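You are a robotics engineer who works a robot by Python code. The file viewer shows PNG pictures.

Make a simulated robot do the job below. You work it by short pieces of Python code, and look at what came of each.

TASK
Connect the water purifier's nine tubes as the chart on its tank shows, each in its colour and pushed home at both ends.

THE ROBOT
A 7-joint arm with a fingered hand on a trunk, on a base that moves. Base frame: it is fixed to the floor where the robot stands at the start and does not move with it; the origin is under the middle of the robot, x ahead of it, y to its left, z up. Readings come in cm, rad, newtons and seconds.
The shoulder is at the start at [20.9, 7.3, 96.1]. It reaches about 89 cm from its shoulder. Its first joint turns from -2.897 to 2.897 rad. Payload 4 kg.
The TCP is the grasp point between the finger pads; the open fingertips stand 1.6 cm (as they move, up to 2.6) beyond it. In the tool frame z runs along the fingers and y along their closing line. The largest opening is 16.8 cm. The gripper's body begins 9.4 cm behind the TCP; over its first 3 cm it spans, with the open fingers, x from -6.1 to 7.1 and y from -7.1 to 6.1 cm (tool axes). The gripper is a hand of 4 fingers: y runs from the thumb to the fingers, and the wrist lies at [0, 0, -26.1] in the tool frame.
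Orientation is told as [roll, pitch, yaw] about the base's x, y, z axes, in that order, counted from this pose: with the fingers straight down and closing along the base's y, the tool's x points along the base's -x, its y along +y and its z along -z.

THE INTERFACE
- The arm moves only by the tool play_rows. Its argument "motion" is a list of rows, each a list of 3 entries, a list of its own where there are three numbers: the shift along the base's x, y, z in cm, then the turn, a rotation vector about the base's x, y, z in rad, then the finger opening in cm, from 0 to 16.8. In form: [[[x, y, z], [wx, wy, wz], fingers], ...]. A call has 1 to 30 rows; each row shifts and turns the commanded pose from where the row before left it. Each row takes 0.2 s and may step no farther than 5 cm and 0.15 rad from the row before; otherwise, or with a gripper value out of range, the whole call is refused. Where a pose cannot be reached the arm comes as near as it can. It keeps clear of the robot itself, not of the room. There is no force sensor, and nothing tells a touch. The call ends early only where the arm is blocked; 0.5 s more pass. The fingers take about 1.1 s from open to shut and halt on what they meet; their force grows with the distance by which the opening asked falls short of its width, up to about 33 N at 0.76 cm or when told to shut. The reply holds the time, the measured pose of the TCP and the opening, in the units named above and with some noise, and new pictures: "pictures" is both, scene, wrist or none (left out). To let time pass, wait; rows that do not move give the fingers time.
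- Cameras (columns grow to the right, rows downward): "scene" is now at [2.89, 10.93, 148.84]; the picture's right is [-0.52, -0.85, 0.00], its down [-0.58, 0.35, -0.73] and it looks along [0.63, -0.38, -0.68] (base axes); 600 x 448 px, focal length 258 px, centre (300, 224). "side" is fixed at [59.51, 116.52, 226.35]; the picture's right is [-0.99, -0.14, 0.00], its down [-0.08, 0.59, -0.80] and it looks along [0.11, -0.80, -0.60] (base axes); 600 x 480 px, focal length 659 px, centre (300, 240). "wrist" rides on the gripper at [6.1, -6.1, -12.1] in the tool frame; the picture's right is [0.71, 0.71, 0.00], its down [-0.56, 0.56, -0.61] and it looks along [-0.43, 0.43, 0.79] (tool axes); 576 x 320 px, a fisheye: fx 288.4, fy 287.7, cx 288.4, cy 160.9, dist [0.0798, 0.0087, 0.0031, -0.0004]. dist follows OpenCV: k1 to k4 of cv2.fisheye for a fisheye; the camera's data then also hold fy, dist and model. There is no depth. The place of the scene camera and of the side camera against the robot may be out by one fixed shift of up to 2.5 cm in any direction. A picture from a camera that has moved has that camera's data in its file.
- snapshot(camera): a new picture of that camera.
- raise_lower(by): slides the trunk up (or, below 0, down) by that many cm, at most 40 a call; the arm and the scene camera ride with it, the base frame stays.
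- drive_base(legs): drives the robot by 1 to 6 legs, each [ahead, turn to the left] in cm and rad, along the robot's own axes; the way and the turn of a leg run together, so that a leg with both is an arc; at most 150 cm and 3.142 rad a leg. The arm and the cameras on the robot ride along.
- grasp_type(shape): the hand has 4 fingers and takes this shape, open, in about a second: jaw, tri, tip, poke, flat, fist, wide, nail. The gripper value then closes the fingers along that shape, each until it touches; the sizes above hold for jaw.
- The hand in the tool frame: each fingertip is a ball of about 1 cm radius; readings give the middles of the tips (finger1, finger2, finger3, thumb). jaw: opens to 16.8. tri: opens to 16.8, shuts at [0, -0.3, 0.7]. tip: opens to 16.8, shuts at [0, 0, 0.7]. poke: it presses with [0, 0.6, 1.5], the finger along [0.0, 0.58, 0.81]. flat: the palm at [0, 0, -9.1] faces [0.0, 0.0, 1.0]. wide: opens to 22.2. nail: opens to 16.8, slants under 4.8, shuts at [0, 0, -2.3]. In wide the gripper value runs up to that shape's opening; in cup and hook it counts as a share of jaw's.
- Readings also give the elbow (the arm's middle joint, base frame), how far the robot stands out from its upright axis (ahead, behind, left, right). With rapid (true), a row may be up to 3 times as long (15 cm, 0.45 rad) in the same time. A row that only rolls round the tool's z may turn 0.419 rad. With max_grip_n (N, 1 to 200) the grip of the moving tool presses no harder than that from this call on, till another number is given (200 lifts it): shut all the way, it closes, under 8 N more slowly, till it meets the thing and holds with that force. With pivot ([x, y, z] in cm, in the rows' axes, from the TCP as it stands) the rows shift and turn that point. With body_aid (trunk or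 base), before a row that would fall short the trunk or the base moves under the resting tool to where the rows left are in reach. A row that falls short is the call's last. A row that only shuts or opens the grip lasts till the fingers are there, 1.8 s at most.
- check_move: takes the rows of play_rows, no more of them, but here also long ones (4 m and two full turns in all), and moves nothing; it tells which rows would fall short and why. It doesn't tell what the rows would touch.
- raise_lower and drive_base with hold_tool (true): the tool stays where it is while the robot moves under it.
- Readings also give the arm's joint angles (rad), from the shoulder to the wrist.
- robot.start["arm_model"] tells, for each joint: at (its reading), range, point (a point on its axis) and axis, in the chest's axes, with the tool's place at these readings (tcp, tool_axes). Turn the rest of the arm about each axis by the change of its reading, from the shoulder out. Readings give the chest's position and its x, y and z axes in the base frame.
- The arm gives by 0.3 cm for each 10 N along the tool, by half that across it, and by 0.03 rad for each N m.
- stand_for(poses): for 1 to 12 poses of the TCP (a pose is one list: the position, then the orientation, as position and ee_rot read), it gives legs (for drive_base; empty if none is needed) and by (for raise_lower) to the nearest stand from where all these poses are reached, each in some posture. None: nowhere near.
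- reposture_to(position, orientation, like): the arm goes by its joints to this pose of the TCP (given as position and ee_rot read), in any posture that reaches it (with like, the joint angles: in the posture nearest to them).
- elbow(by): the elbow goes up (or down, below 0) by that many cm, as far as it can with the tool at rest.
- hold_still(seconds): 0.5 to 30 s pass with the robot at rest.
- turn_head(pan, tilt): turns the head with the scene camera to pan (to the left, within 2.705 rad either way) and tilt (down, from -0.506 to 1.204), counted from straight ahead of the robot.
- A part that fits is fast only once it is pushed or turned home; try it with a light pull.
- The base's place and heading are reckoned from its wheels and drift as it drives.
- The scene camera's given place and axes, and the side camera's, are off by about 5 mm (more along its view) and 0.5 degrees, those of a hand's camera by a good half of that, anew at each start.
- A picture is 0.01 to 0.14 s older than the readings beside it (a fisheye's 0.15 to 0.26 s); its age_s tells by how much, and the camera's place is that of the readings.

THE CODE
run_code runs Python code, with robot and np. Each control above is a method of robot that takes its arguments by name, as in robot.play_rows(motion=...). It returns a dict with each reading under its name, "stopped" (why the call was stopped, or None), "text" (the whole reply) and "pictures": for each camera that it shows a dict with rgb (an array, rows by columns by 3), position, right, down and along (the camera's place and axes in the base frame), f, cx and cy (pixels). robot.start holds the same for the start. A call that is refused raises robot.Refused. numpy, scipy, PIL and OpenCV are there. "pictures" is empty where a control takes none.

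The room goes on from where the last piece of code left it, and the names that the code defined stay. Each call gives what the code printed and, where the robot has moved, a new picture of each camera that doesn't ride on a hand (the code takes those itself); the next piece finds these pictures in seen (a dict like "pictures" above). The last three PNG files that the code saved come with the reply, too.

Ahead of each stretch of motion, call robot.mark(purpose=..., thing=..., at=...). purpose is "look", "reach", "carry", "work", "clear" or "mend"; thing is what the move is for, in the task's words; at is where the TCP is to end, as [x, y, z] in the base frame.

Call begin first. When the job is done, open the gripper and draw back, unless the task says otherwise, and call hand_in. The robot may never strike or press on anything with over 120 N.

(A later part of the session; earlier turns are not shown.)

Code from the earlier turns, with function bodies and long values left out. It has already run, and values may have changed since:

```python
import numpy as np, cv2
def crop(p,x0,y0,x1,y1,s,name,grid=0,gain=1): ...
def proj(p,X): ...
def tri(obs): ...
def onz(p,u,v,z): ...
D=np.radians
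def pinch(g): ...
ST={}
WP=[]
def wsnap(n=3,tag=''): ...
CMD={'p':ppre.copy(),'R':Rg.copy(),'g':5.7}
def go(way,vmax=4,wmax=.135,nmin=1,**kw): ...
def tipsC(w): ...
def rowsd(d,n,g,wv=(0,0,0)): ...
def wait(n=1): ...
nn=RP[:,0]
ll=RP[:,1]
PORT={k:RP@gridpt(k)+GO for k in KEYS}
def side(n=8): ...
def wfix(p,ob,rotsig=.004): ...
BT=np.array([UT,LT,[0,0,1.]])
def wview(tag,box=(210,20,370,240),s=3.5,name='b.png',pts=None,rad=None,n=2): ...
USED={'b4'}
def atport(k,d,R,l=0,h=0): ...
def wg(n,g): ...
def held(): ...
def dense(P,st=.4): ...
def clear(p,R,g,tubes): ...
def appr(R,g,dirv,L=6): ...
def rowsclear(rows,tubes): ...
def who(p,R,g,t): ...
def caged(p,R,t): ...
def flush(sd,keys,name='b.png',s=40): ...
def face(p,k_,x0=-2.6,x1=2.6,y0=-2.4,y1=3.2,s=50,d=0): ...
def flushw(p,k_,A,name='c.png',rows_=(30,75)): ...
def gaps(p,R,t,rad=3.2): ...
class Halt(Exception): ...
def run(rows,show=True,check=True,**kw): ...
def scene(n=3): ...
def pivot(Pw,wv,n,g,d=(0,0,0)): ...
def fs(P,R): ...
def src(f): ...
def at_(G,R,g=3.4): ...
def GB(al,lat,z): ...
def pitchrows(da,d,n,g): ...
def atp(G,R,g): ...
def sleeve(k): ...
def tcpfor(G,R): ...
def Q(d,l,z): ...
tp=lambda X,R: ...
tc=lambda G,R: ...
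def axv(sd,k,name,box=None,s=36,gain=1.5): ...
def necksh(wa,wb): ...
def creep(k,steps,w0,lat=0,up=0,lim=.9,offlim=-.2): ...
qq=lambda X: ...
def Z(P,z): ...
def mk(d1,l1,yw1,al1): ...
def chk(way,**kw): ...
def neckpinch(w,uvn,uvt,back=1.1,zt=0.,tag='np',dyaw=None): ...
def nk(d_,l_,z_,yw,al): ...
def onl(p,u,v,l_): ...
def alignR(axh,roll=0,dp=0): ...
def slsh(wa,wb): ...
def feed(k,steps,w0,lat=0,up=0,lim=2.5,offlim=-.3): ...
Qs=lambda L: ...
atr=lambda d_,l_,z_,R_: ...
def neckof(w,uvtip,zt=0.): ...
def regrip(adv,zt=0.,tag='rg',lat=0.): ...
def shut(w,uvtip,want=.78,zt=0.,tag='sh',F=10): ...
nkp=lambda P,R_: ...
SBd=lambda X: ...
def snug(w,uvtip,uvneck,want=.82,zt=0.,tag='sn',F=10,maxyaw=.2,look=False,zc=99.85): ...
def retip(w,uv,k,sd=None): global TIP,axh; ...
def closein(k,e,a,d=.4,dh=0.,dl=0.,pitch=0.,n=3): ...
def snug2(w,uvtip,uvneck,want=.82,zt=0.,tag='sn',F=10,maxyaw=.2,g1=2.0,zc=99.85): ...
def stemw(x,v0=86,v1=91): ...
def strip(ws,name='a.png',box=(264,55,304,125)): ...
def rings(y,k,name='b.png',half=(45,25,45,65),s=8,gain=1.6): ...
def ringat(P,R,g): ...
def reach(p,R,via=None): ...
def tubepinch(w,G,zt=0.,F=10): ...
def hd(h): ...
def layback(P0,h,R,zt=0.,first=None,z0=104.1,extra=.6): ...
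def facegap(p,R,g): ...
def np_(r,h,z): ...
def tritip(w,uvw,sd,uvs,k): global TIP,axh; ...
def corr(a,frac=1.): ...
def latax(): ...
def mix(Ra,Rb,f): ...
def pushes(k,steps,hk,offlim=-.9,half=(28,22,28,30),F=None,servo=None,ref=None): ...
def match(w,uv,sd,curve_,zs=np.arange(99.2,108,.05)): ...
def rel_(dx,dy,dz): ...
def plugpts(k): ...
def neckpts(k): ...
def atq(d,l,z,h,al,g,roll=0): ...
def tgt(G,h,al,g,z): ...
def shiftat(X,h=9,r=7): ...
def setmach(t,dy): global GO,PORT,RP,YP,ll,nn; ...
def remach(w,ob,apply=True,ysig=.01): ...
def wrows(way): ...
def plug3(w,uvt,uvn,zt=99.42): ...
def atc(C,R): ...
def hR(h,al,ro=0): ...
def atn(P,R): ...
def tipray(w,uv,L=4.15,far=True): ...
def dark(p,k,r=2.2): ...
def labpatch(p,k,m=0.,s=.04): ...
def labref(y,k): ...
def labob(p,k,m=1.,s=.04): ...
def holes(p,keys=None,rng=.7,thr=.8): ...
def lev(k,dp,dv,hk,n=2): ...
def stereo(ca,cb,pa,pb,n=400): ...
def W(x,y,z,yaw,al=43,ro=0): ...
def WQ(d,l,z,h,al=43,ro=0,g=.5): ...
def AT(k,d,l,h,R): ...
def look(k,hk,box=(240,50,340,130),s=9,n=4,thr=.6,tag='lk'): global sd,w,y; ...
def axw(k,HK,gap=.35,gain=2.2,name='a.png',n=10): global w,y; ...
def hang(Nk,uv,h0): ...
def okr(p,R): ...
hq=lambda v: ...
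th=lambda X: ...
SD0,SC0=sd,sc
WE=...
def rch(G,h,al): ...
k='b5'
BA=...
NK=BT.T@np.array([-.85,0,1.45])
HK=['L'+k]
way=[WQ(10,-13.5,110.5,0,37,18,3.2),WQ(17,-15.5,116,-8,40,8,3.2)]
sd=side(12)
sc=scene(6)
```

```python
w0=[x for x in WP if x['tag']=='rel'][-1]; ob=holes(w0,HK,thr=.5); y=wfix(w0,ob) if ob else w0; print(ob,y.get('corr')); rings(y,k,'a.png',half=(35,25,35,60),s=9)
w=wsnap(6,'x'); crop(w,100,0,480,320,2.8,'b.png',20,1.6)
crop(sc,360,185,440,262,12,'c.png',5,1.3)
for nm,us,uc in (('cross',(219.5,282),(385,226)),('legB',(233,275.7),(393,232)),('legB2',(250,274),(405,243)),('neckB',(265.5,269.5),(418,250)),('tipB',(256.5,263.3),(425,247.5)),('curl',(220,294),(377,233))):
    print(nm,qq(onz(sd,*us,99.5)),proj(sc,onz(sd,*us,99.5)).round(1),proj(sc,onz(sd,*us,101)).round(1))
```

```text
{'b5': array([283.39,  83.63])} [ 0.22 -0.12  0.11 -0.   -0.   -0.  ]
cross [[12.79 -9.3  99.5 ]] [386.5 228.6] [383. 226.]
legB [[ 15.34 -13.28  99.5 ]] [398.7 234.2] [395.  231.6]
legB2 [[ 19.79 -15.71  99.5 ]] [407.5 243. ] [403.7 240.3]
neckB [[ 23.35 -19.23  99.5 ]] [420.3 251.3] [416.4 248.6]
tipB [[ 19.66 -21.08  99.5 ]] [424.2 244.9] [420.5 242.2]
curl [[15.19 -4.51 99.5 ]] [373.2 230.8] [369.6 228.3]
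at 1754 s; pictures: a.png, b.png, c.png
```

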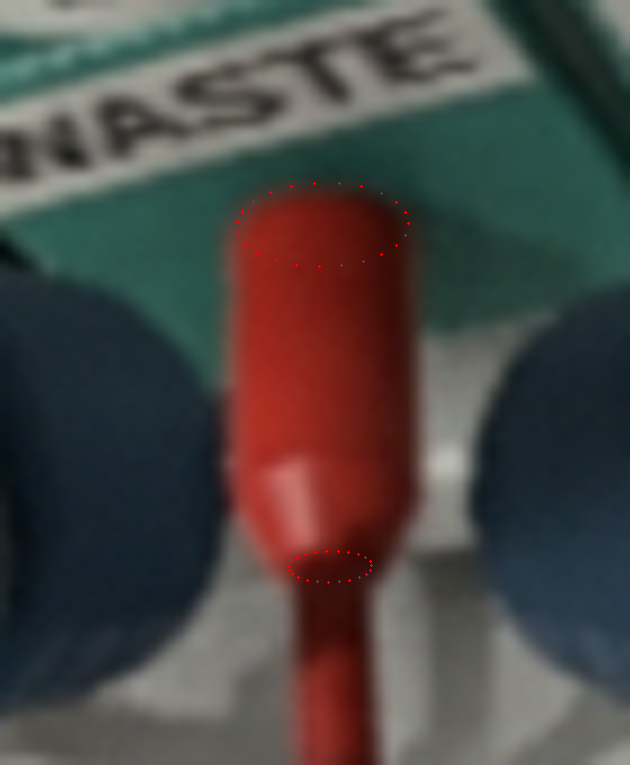

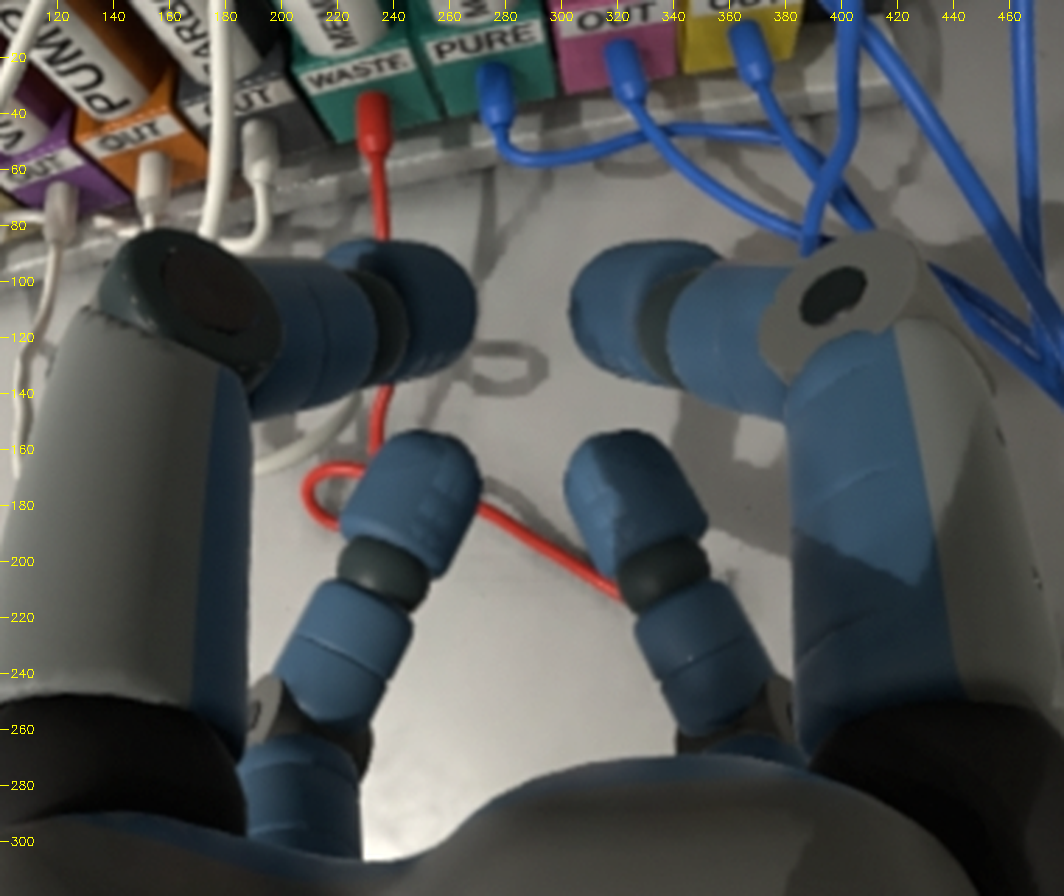

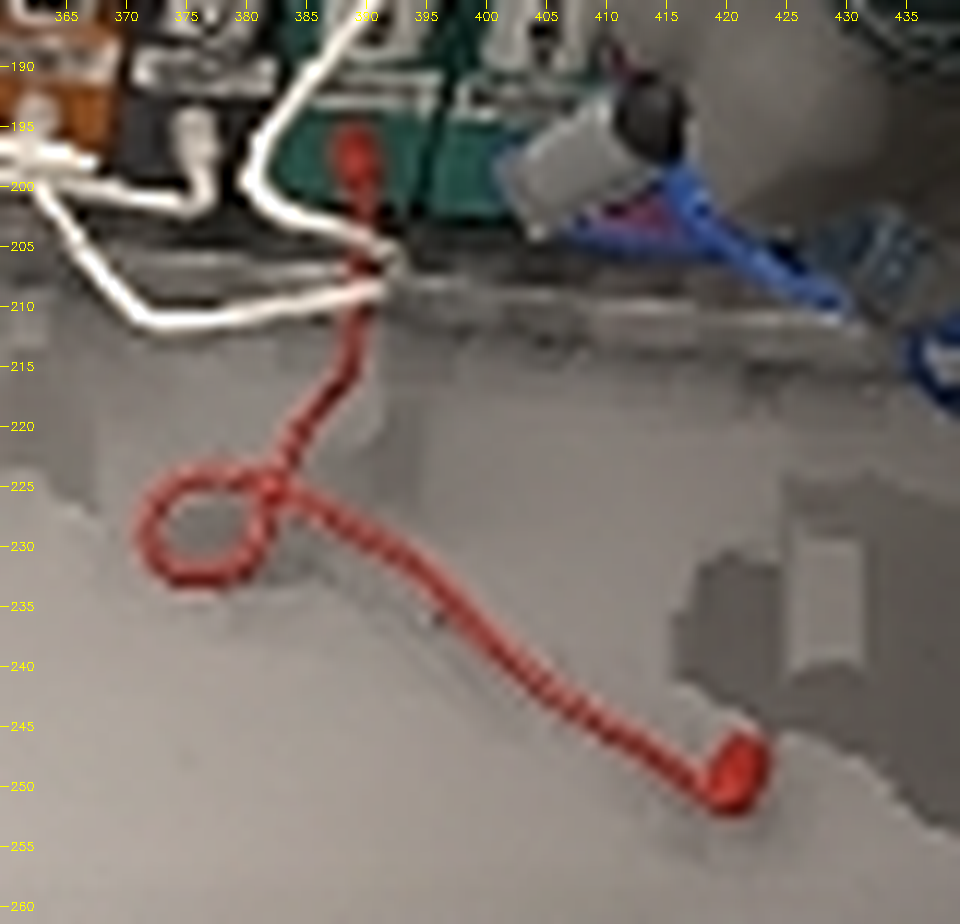

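```python
NB=onz(sd,265.7,269.3,99.75); print(qq(NB),qq(tri([(sd,265.7,269.3),(sc,419.3,251)])[0]))
off=np.array([-.1,0,0]); G=NB-1.3*hd(-125)
for h in (-80,-88,-95):
    way=[tgt(Q(21,-16.5,0),-40,45,3.2,112),tgt(G+hd(h)*-.3,h*.9,48,3.2,105.5),tgt(G,h,48,3.2,101.9)]; print(h,chk(way,vmax=3,wmax=.12))
```

```text
[[ 23.49 -19.06  99.75]] [[ 23.6  -18.84  99.86]]
-80 ok
-88 would fall short: row 11, 12, 13 (row 11: joint 5 at its end (1 is at the shoulder); short by 0.5 cm and 0.035 /13
-95 would fall short: row 11, 12, 13, 14 (row 11: joint 5 at its end (1 is at the shoulder); short by 0.5 cm and 0 /14
at 1754 s; pictures: scene, side
```

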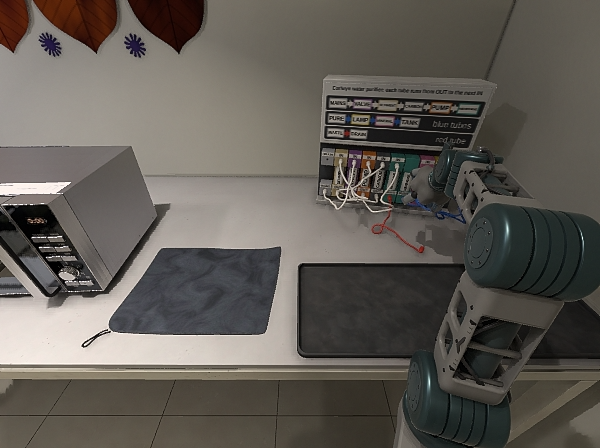

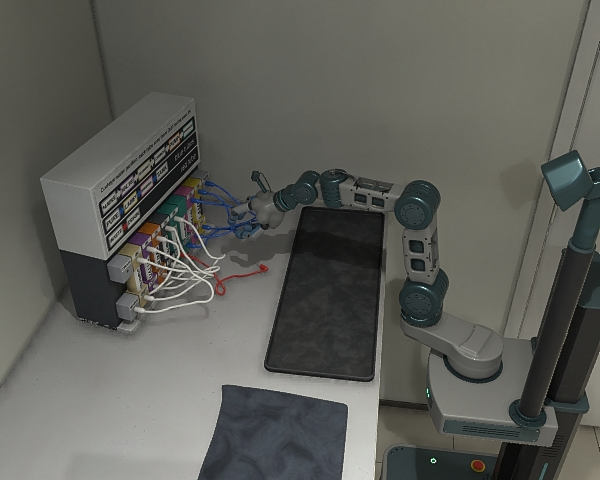

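```python
G=NB-2.2*hd(-135); print(qq(G))
for h,al in ((-81,60),(-85,62),(-90,66)):
    way=[tgt(Q(21,-16,0),-40,50,3.6,112),tgt(G,h*.9,al-2,3.8,105.5),tgt(G,h,al,3.8,101.9)]; print(h,al,chk(way,vmax=3,wmax=.12))
for G_ in (Q(19,-24,0),Q(19,-28,0)): print([(h,okr(*tgt(G_,h,42,.5,100)[:2])) for h in (-75,-80,-85,-90)])
```

```text
[[ 21.93 -17.5   99.75]]
-81 60 would fall short: row 11, 12 (row 11: joint 5 at its end (1 is at the shoulder); short by 0.8 cm and 0.052 rad /13
-85 62 would fall short: row 10, 11, 12 (row 10: the arm can't take that pose from this posture; short by 0.5 cm and  /13
-90 66 would fall short: row 10, 11, 12 (row 10: the arm can't take that pose from this posture; short by 0.6 cm and  /14
[(-75, 'ok'), (-80, 'ok'), (-85, '1.4'), (-90, '2.7')]
[(-75, 'ok'), (-80, 'ok'), (-85, '1.4'), (-90, '2.7')]
at 1754 s; pictures: scene, side
```

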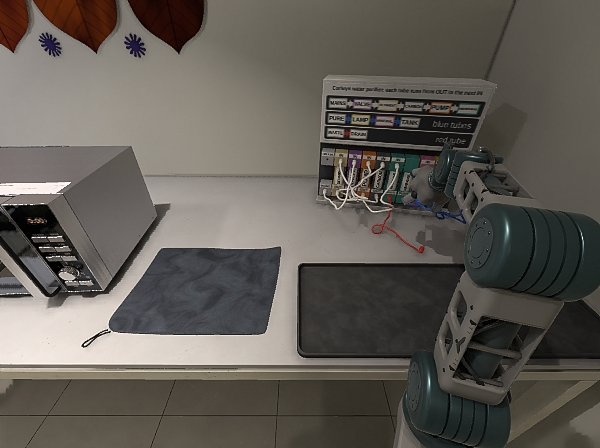

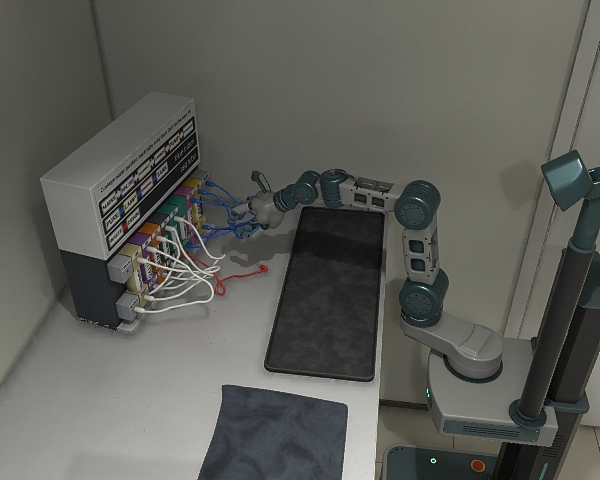

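```python
TBp=onz(sd,256.7,263.5,99.6); a=Z(TBp-NB,0); a/=np.linalg.norm(a); print(hq(a))
G=NB+1.9*a
way=[tgt(Q(20,-18,0),-28,50,3.6,110),tgt(G,-45,57,3.6,104.5),tgt(G,-46,58,3.6,102.2)]; print(chk(way,vmax=3,wmax=.12))
print([okr(*tgt(Q(14.5,-24.3,0),h,al,.5,100.2)[:2]) for h,al in ((-70,50),(-75,46),(-78,43))])
robot.mark(purpose='reach',thing='red tube, loose plug',at=[float(x) for x in way[-1][0]-[0,0,2]])
go(way,vmax=3,wmax=.12); run(wait(1),show=False)
w=wview('hov',box=(190,60,390,260),s=4.5,pts=[G,NB])
```

```text
-26.5
ok
['1.0', '1.7', '2.5']
t 1755.7 p [89.83, -36.69, 103.72] e [-0.416, 0.389, 1.262] g 3.54 q [0.243, -0.098, 0.38, 1.585, 0.562, 0.703, 2.751] chest [21.53, -11.1, 110.08]
at 1756 s; pictures: scene, side, b.png
```

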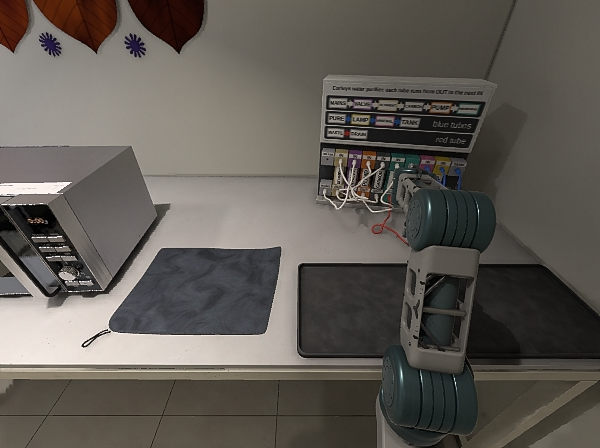

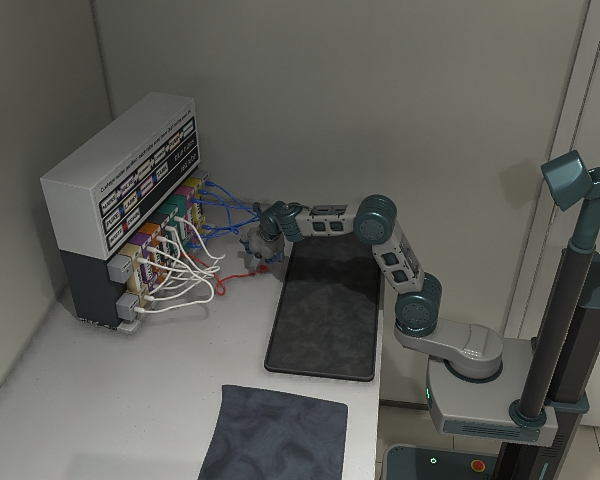

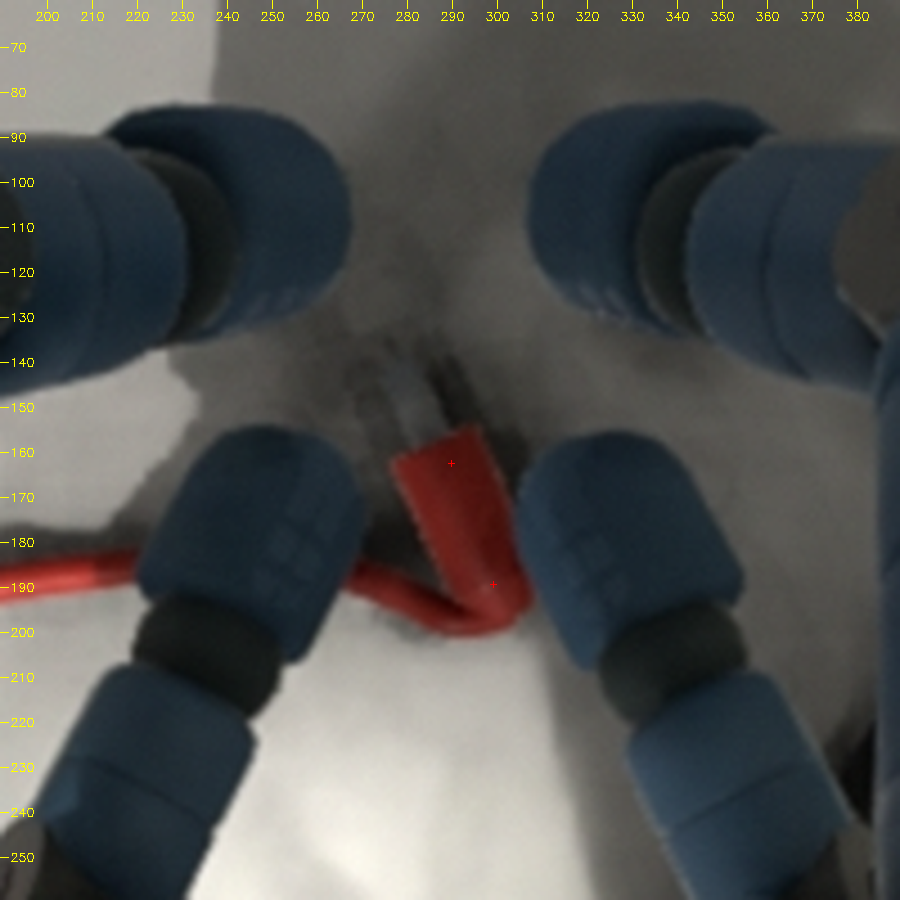

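```python
print([ (j['range']) for j in (robot.start['arm_model']['joints'] if isinstance(robot.start['arm_model'],dict) and 'joints' in robot.start['arm_model'] else [])])
for d,l in ((11,-21),(15,-22.5),(18,-23),(21,-22)):
    print(d,l,[(h,okr(*tgt(Q(d,l,0),h,43,.5,100.0)[:2])) for h in (-55,-62,-68,-74,-80,-86)])
```

```text
[]
11 -21 [(-55, 'ok'), (-62, '0.6'), (-68, '2.3'), (-74, '3.6'), (-80, '4.5'), (-86, '5.2')]
15 -22.5 [(-55, 'ok'), (-62, 'ok'), (-68, 'ok'), (-74, '0.8'), (-80, '1.9'), (-86, '2.6')]
18 -23 [(-55, 'ok'), (-62, 'ok'), (-68, 'ok'), (-74, 'ok'), (-80, '0.5'), (-86, '1.2')]
21 -22 [(-55, 'ok'), (-62, 'ok'), (-68, 'ok'), (-74, 'ok'), (-80, 'ok'), (-86, '0.3')]
at 1756 s; pictures: scene, side
```

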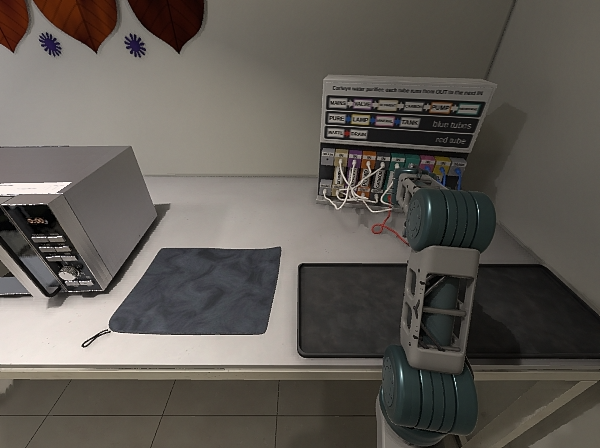

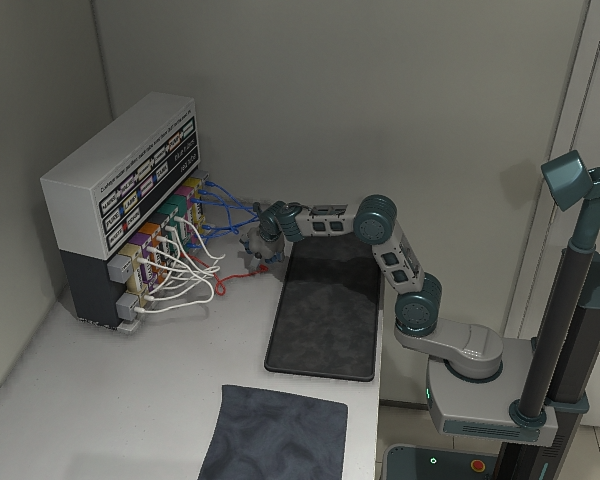

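```python
G=onz(w,290,165.5,99.75); print(qq(G))
R=CMD['R']; g0=CMD['g']; o_=(w['pt']+w['Rt']@pinch(g0))-(CMD['p']+R@pinch(g0)); print(o_); o_[2]=0
p1=at_(Z(G-o_,100.35),R,g0); p2=at_(Z(G-o_,100.05),R,2.4); d0=p1-CMD['p']; d=p2-p1
run(rowsd(d0*[.75,.75,.4],1,g0)+rowsd(d0*[.25,.25,.6],1,g0)+wg(1,g0)+rowsd(d*.7,1,2.4)+rowsd(d*.3,1,1.2)+wg(3,1.2),max_grip_n=10,show=False); held()
w=wview('sl',box=(200,70,380,250),s=4,name='a.png'); print(tipsC(w)[:,2].round(2),(np.array(ST['fingertips'])@BT.T).round(2).tolist())
robot.mark(purpose='mend',thing='red tube, lay the loose plug straight',at=[float(x) for x in tgt(Q(12,-23.5,0),-62,45,1.2,100.1)[0]])
run(rowsd([0,0,1.0],2,1.2)+wait(1),show=False,check=False); held()
w=wview('sl',box=(200,70,380,250),s=4)
```

```text
[[ 21.94 -19.78  99.75]]
[-0.03  0.19 -0.07]
t 1757.6 d 2.66 g 1.73
[101.48 100.11 100.19 101.46] [[0.81, -0.81, 0.38], [-1.35, -1.31, 0.63], [-1.29, 1.35, 0.59], [1.02, 0.93, 0.55]]
t 1758.3 d 2.66 g 1.73
at 1758 s; pictures: scene, side, a.png, b.png
```

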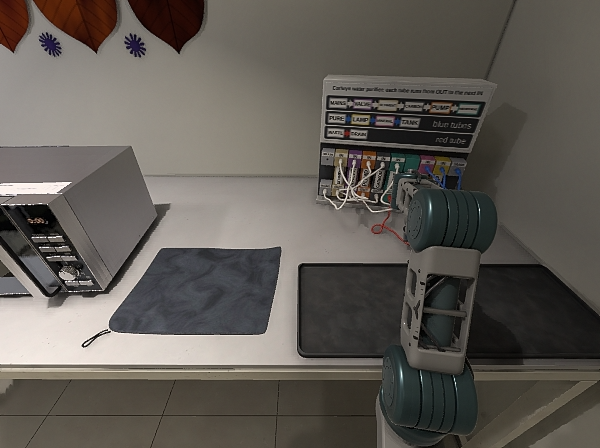

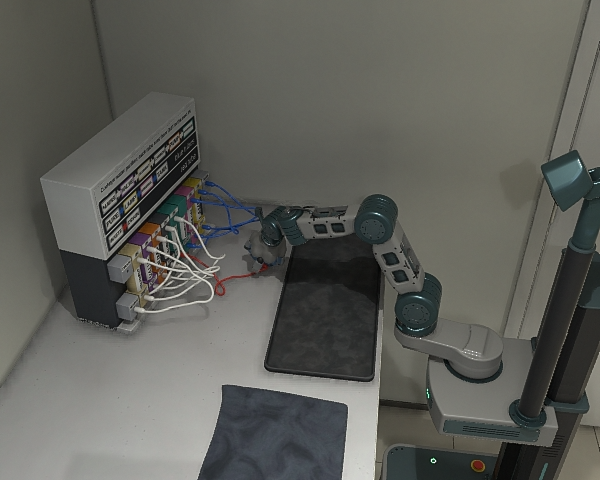

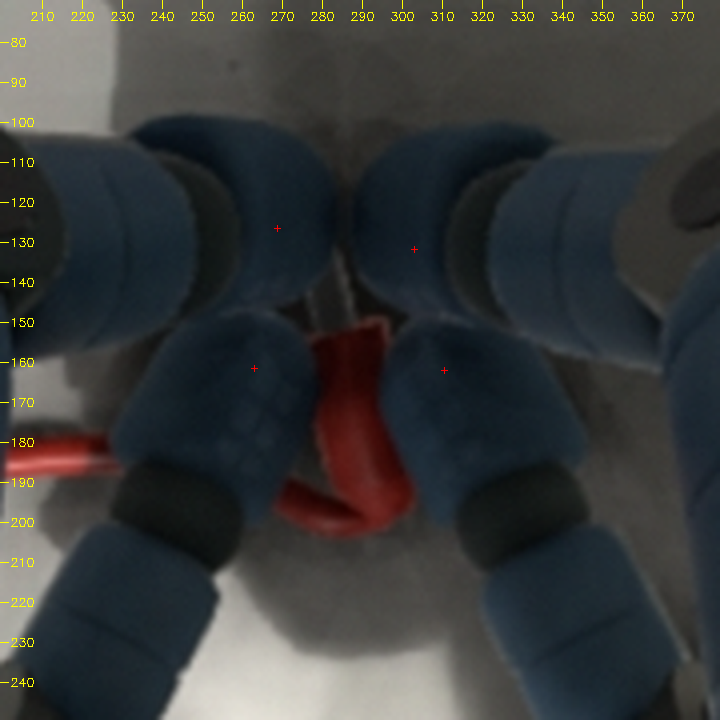

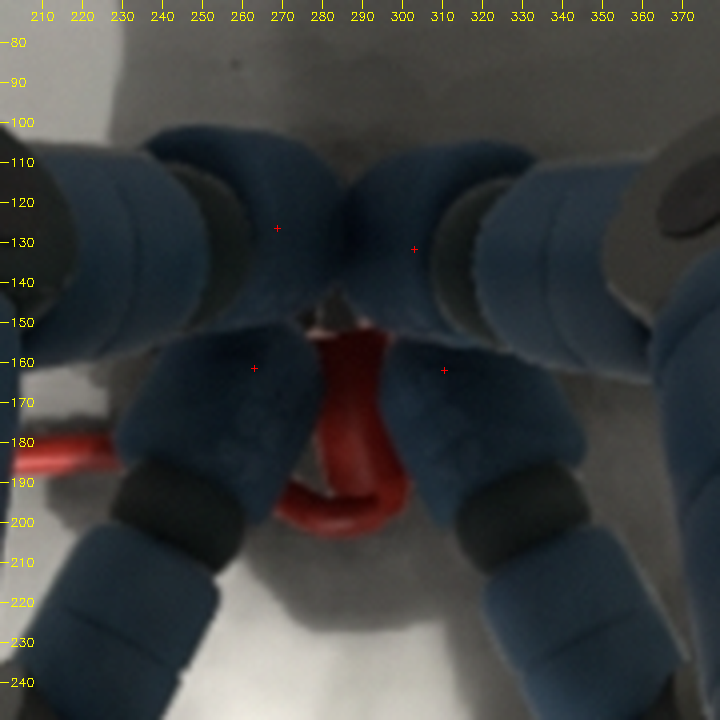

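```python
BA2=stereo([(219,229.5),(229,229),(238,231),(236,234),(230,228),(228,212),(222,201),(213,193),(206,192)],[(436,209),(441,213),(444,217),(439,218.5),(436,212),(442,196),(443.5,184),(444,175),(443,172)],SD0,SC0)
BB=stereo([(210,227.5),(225,228.5),(240,225),(255,217),(262,212),(256,207),(230,206.5),(198,200.5)],[(431,204),(437,211),(450,215),(460,215),(464,209),(457,201),(440,184),(428,170)],SD0,SC0)
BC=stereo([(202,236.5),(215,236),(230,231),(245,223.5),(261,218.5),(252,212),(235,198),(222,188),(213,184)],[(419,203),(428,209),(445,214),(458,218),(465,222),(460,208),(459,190),(459,178),(459,172)],SD0,SC0)
for n_,X in (('Ba',BA2),('Bb',BB),('Bc',BC)): print(n_,qq(X[::len(X)//9]).round(0).tolist())
TB={'We':dense(WE,.3),'Ba':dense(np.vstack([BA,BA2]),.3),'Bb':dense(BB,.3),'Bc':dense(BC,.3)}
for d,l,h,al,g in ((12,-25,-62,50,1.2),(14,-25,-66,48,1.2),(16,-25,-70,48,1.2),(13,-22.5,-64,43,3),(15,-22.5,-68,43,3),(17,-22.5,-73,43,3),(11,-20.5,-58,43,3)):
    p,R,_=tgt(Q(d,l,0),h,al,g,100.2); print(d,l,h,okr(p,R),clear(p,R,g,TB))
```

```text
Ba [[5.0, -26.0, 105.0], [8.0, -27.0, 105.0], [10.0, -27.0, 105.0], [11.0, -25.0, 106.0], [10.0, -25.0, 109.0], [10.0, -25.0, 112.0], [9.0, -25.0, 115.0], [8.0, -24.0, 117.0], [6.0, -24.0, 119.0], [4.0, -25.0, 119.0]]
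Bb [[3.0, -25.0, 106.0], [8.0, -24.0, 108.0], [11.0, -27.0, 107.0], [14.0, -29.0, 109.0], [18.0, -29.0, 113.0], [18.0, -24.0, 118.0], [13.0, -24.0, 117.0], [10.0, -24.0, 117.0], [7.0, -21.0, 118.0], [3.0, -20.0, 119.0]]
Bc [[2.0, -21.0, 106.0], [7.0, -19.0, 108.0], [10.0, -24.0, 107.0], [12.0, -27.0, 108.0], [16.0, -29.0, 109.0], [17.0, -30.0, 111.0], [14.0, -29.0, 114.0], [10.0, -29.0, 116.0], [7.0, -29.0, 118.0], [3.0, -30.0, 119.0]]
12 -25 -62 0.8 {'We': 2.9, 'Ba': 0.2, 'Bb': -1.9, 'Bc': -1.2, 'tab': 0.1, 'face': 7.7}
14 -25 -66 ok {'We': 2.6, 'Ba': -0.6, 'Bb': -1.3, 'Bc': -0.3, 'tab': 0.1, 'face': 9.7}
16 -25 -70 ok {'We': 2.7, 'Ba': 0.6, 'Bb': -0.8, 'Bc': 1.0, 'tab': 0.1, 'face': 11.6}
13 -22.5 -64 ok {'We': -0.2, 'Ba': 1.7, 'Bb': 1.3, 'Bc': 0.4, 'tab': 0.1, 'face': 8.1}
15 -22.5 -68 ok {'We': -0.0, 'Ba': 1.4, 'Bb': 1.5, 'Bc': 1.3, 'tab': 0.1, 'face': 10.0}
17 -22.5 -73 ok {'We': 0.2, 'Ba': 2.1, 'Bb': 1.5, 'Bc': 2.3, 'tab': 0.1, 'face': 11.9}
11 -20.5 -58 ok {'We': -1.9, 'Ba': 1.6, 'Bb': 3.0, 'Bc': -0.7, 'tab': 0.1, 'face': 6.3}
at 1758 s; pictures: scene, side
```

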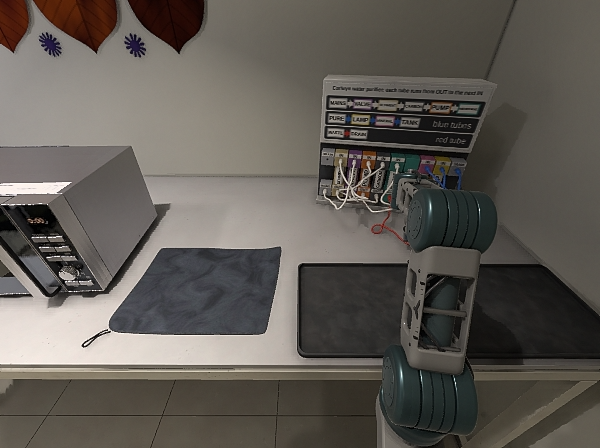

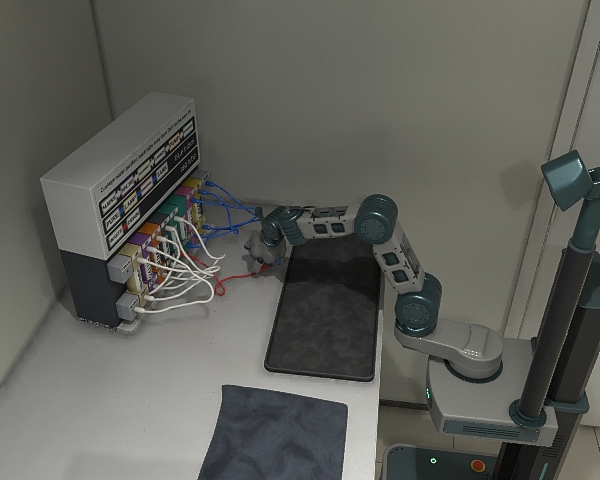

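```python
off=np.zeros(3)
way=[tgt(Q(19.3,-23,0),-56,54,1.2,101.0),tgt(Q(16,-24.7,0),-63,50,1.2,100.9),tgt(Q(13.2,-24.4,0),-63,48,1.2,100.6),tgt(Q(13,-24.3,0),-63,48,1.2,100.15)]
print(chk(way,vmax=1.3,wmax=.06)); go(way,vmax=1.3,wmax=.06); run(wait(1),show=False); held()
w=wview('sl',box=(170,60,400,320),s=4)
sd=side(10); crop(sd,170,200,290,310,9,'a.png',10,1.5)
```

```text
ok
t 1760.8 p [96.65, -42.24, 101.6] e [-0.566, 0.493, 0.897] g 1.78 q [0.133, -0.023, 1.04, 0.653, 1.084, 0.789, 2.517] chest [21.49, -11.13, 110.1]  
t 1761.6 d 2.53 g 1.63
at 1762 s; pictures: scene, side, b.png, a.png
```

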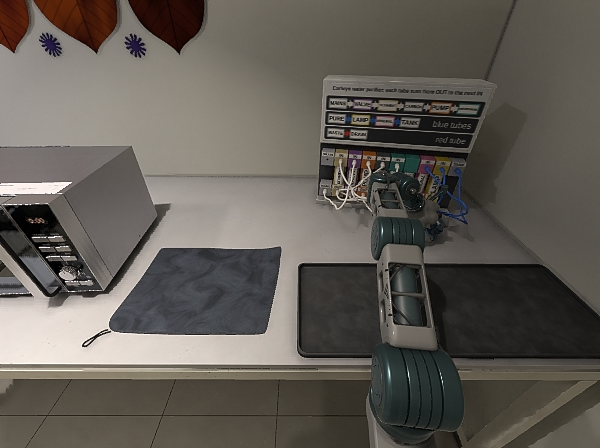

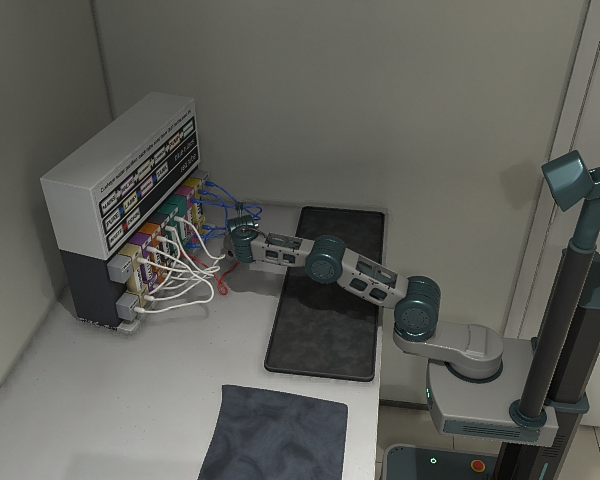

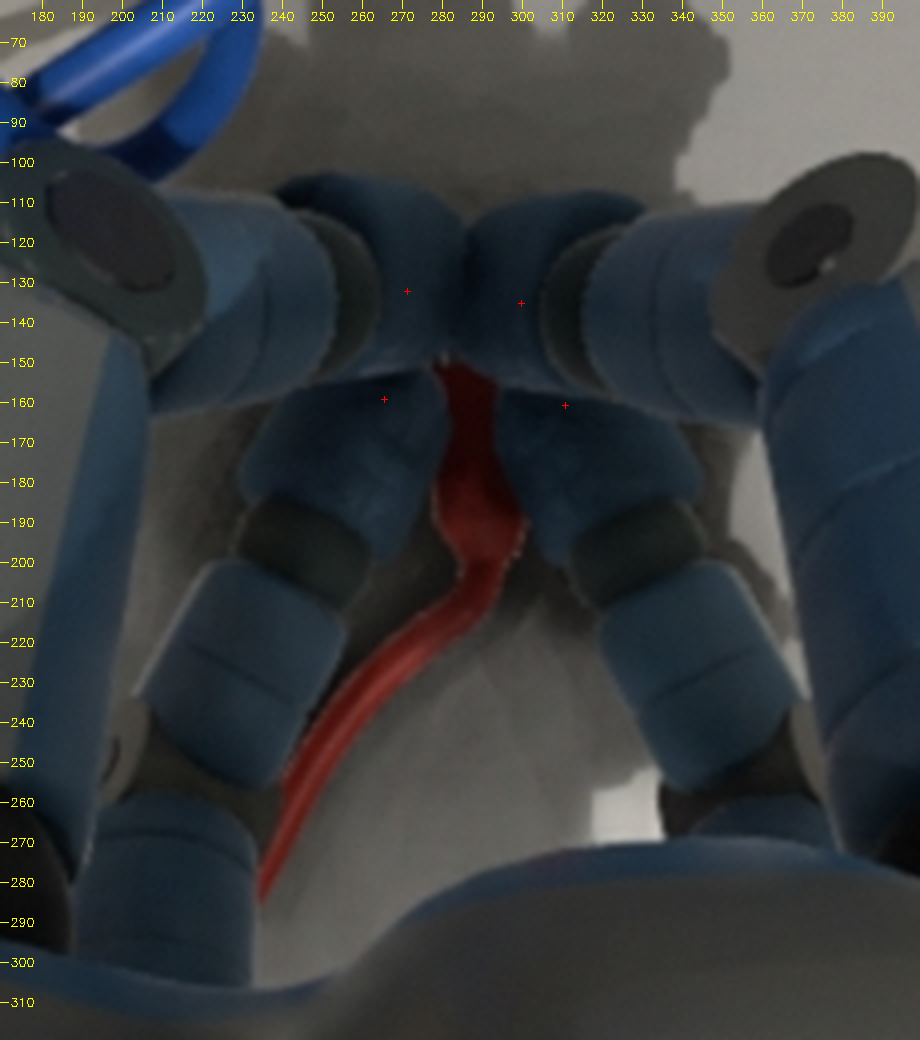

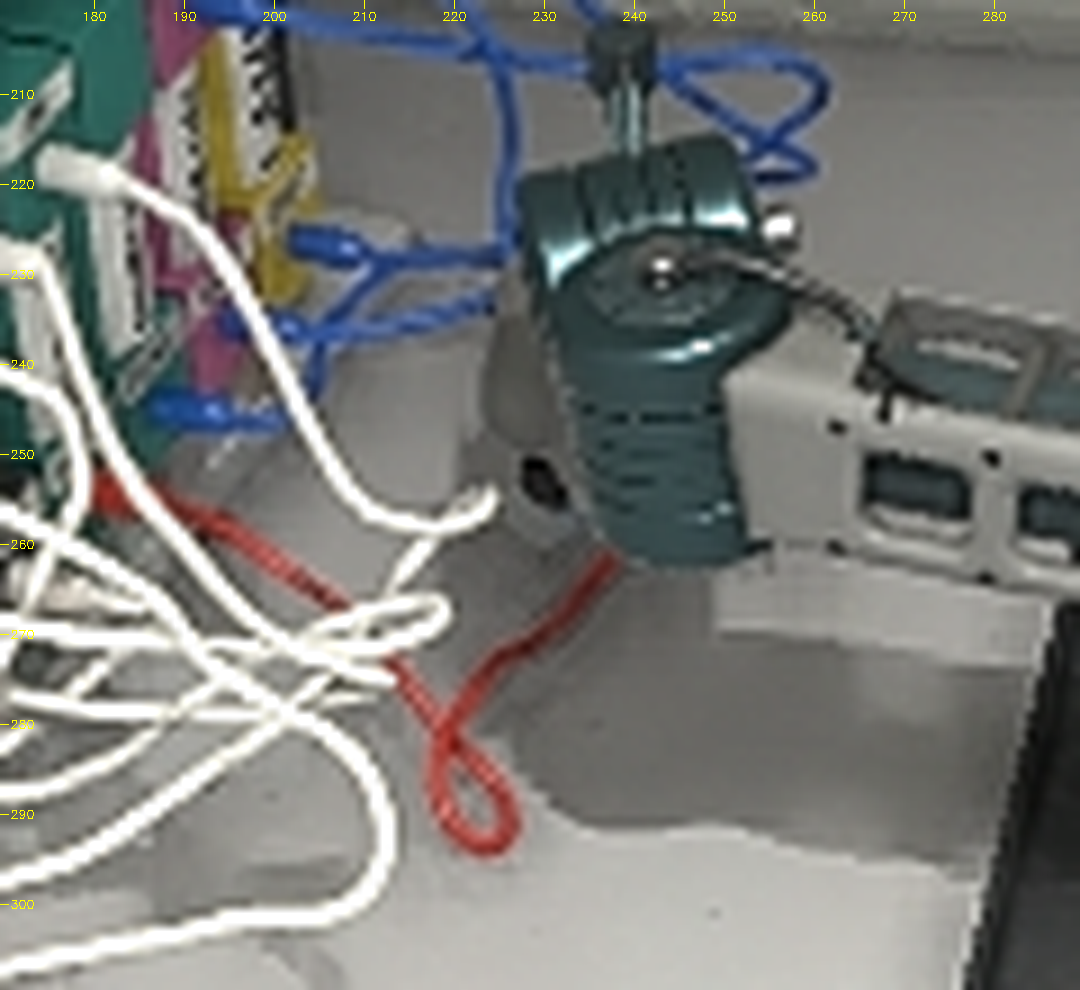

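```python
N=onz(w,290.5,198,99.75); print(qq(N)); R=CMD['R']; G=CMD['p']+R@pinch(1.2)
robot.mark(purpose='reach',thing='red tube, second plug',at=[float(x) for x in tgt(N,-64,43,.5,99.9)[0]])
p1=at_(Z(G,100.5),R,3.2); d=p1-CMD['p']
run(rowsd(d*.3,1,2.6)+rowsd(d*.7,1,3.2)+wg(1,3.2),show=False,check=False)
R2=hR(-65,44); way=[(at_(Z((G+N)/2,101.2),mix(R,R2,.5),3.2),mix(R,R2,.5),3.2),(at_(Z(N-.55*hd(-65),101.2),R2,3.2),R2,3.2)]
go(way,vmax=1.5,wmax=.06,show=False); run(wait(1),show=False)
w=wview('hov',box=(200,60,380,300),s=4,pts=[N]); print(tipsC(w)[:,2].round(2))
```

```text
[[ 14.44 -22.37  99.75]]
[103.67 101.07 101.01 103.64]
at 1764 s; pictures: scene, side, b.png
```

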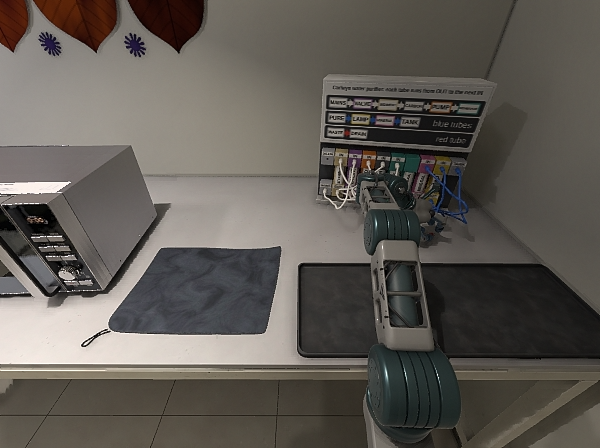

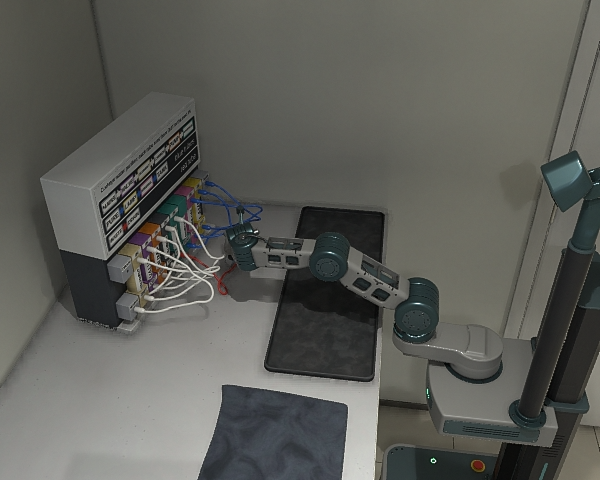

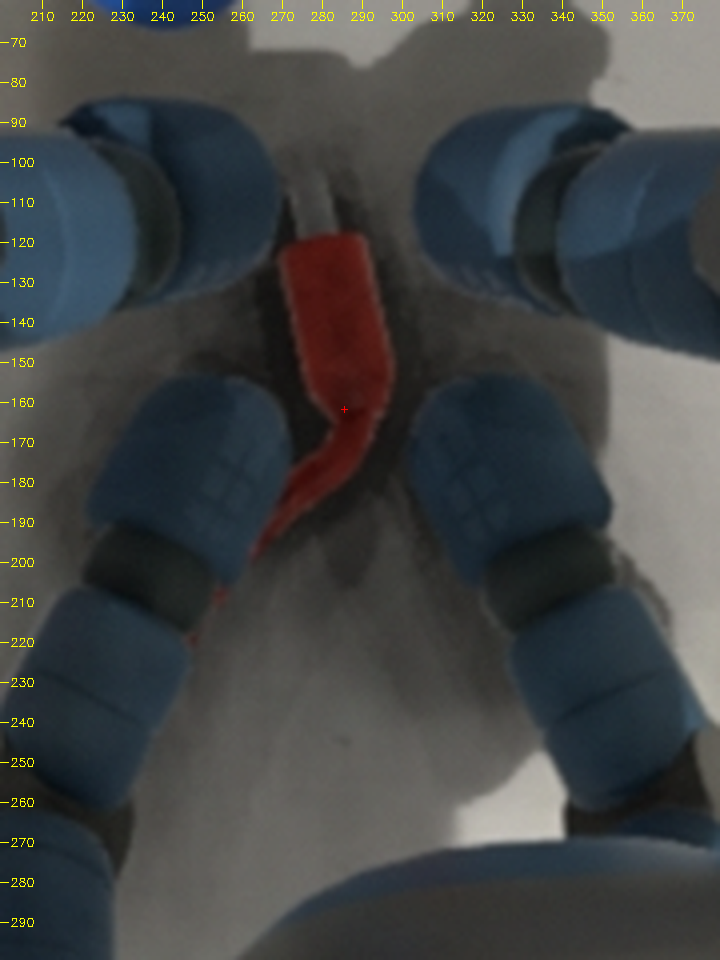

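```python
N=onz(w,288.3,163,99.75); T=onz(w,276,102.5,99.75); a=Z(T-N,0); print(qq(N),np.linalg.norm(a),hq(a)); a=hd(-65); lf=hd(25)
R=CMD['R']; g0=CMD['g']; o_=(w['pt']+w['Rt']@pinch(g0))-(CMD['p']+R@pinch(g0)); print(o_); o_[2]=0
G=N-.45*a+.08*lf-o_
p1=at_(Z(G+.45*lf,100.2),R,g0); p2=at_(Z(G,99.92),R,.5); d0=p1-CMD['p']; d=p2-p1
run(rowsd(d0*[.9,.9,.3],1,g0)+rowsd(d0*[.1,.1,.7],1,g0)+wg(1,g0)+rowsd(d*.6,1,2.0)+rowsd(d*.4,1,.5)+wg(3,.5),max_grip_n=12,show=False); held()
w=wview('sn',box=(220,50,350,280),s=4); print(tipsC(w)[:,2].round(2),(np.array(ST['fingertips'])@BT.T).round(2).tolist())
```

```text
[[ 14.61 -22.38  99.75]] 4.019940779372402 -53.5
[-0.08 -0.09 -0.14]
t 1766.1 d 2.08 g 1.61
[101.37  99.97 100.11 101.42] [[0.79, -0.79, 0.34], [-1.02, -1.0, 0.48], [-0.95, 1.07, 0.37], [0.91, 0.83, 0.42]]
at 1767 s; pictures: scene, side, b.png
```

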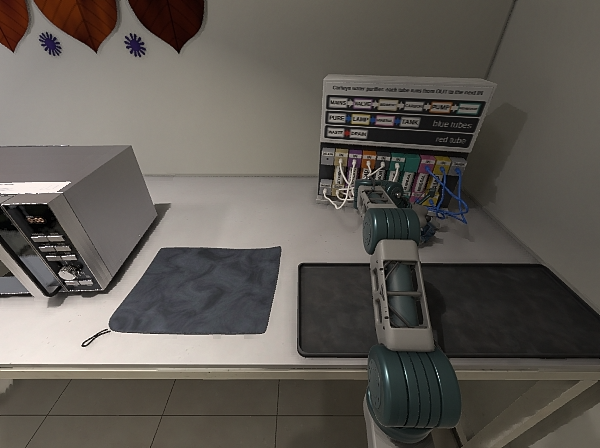

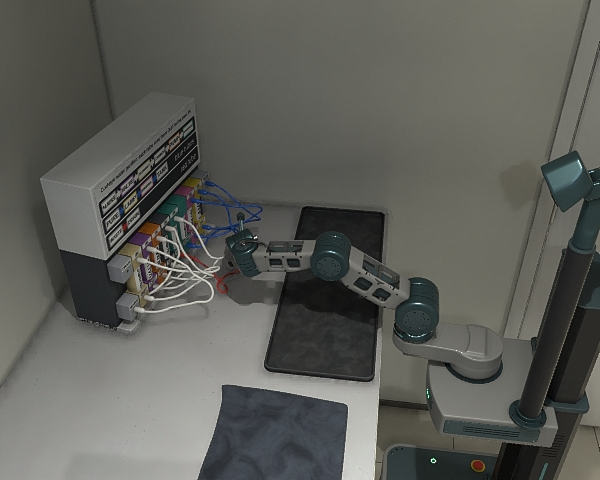

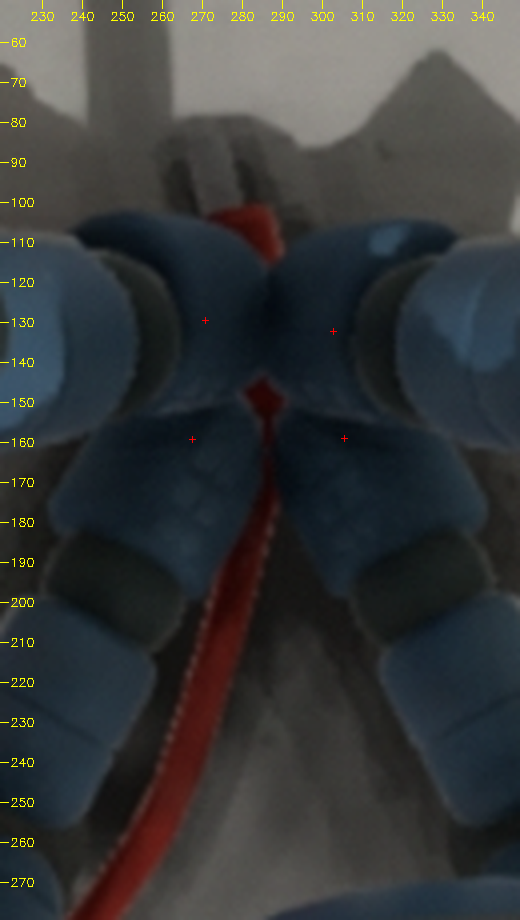

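```python
robot.mark(purpose='carry',thing='red tube, second plug to DRAIN',at=[float(x) for x in atport('t0',0,hR(0,37,20))])
NK=BT.T@np.array([-0.87,-0.0,1.22]); Nw=CMD['p']+CMD['R']@NK
run(rowsd([0,0,.6],1,.5)+pivot(Nw,[0,0,D(10)],2,.5,hd(35)*.35)+wait(1),show=False); held()
w=wview('sn',box=(220,50,350,280),s=4,name='a.png')
run(rowsd([0,0,-.4],1,.5)+wg(2,.5)+rowsd([0,0,2.4],3,.5)+wait(1),show=False,check=False,max_grip_n=20); held()
w=wview('sn',box=(220,50,350,280),s=4); print(tipsC(w)[:,2].round(2),(np.array(ST['fingertips'])@BT.T).round(2).tolist())
```

```text
t 1768.1 d 2.09 g 1.56
t 1771.2 d 1.97 g 0.95
[103.54 102.44 102.45 103.62] [[0.6, -0.6, 0.52], [-0.92, -0.93, 0.53], [-0.97, 1.04, 0.46], [0.73, 0.81, 0.54]]
at 1772 s; pictures: scene, side, a.png, b.png
```

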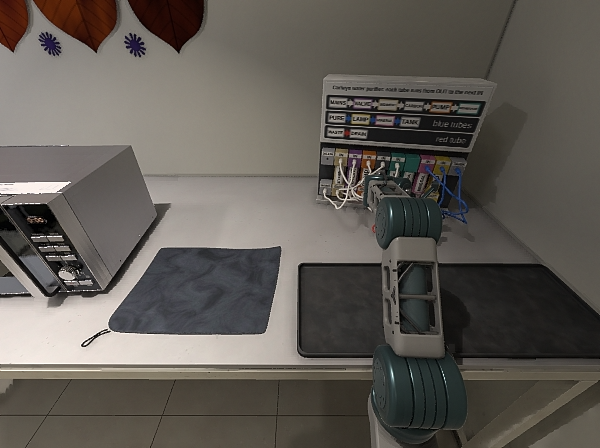

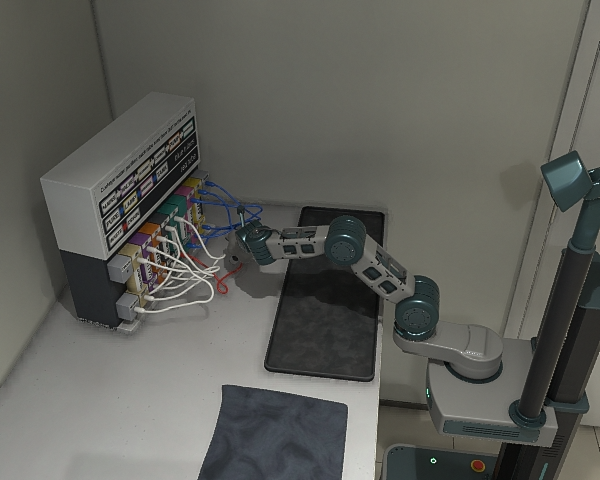

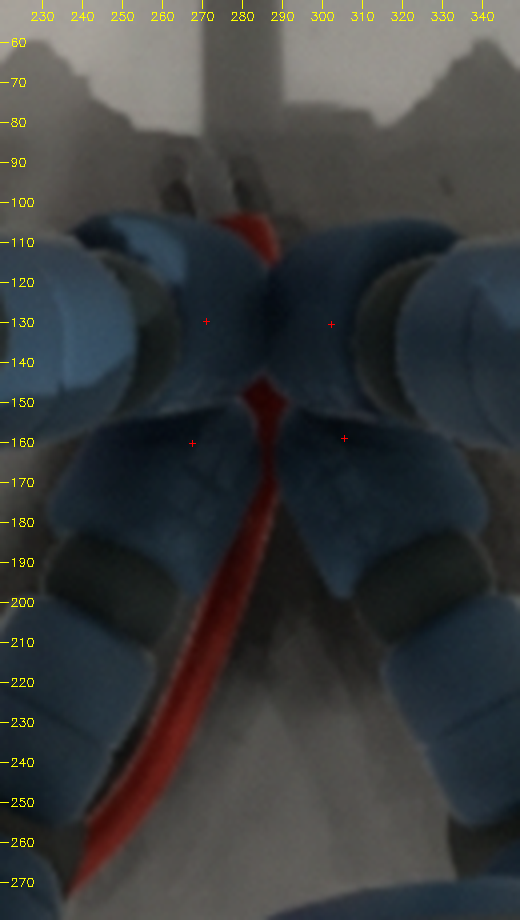

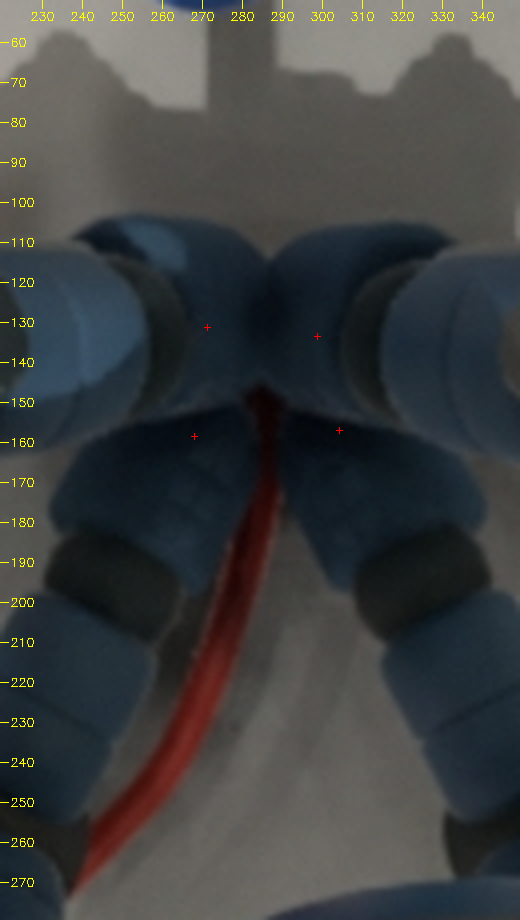

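```python
robot.mark(purpose='mend',thing='red tube, second plug',at=[float(x) for x in CMD['p']-[0,0,2.5]])
a=hd(-55); R=CMD['R']; G=CMD['p']+R@pinch(.5)
p0=at_(Z(G-.9*a+hd(35)*.5,99.95),R,.5); d=p0-CMD['p']
run(rowsd(d*[.6,.6,.35],1,.5)+rowsd(d*[.3,.3,.35],1,.5)+rowsd(d*[.1,.1,.3],1,.5)+wg(1,.5),show=False,check=False,max_grip_n=14)
w=wview('sn',box=(220,50,350,280),s=4,name='a.png'); print(tipsC(w)[:,2].round(2),(np.array(ST['fingertips'])@BT.T).round(2).tolist())
```

```text
[101.23 100.02 100.03 101.34] [[0.7, -0.76, 0.65], [-1.03, -1.0, 0.59], [-1.01, 0.98, 0.59], [0.77, 0.77, 0.57]]
at 1773 s; pictures: scene, side, a.png
```

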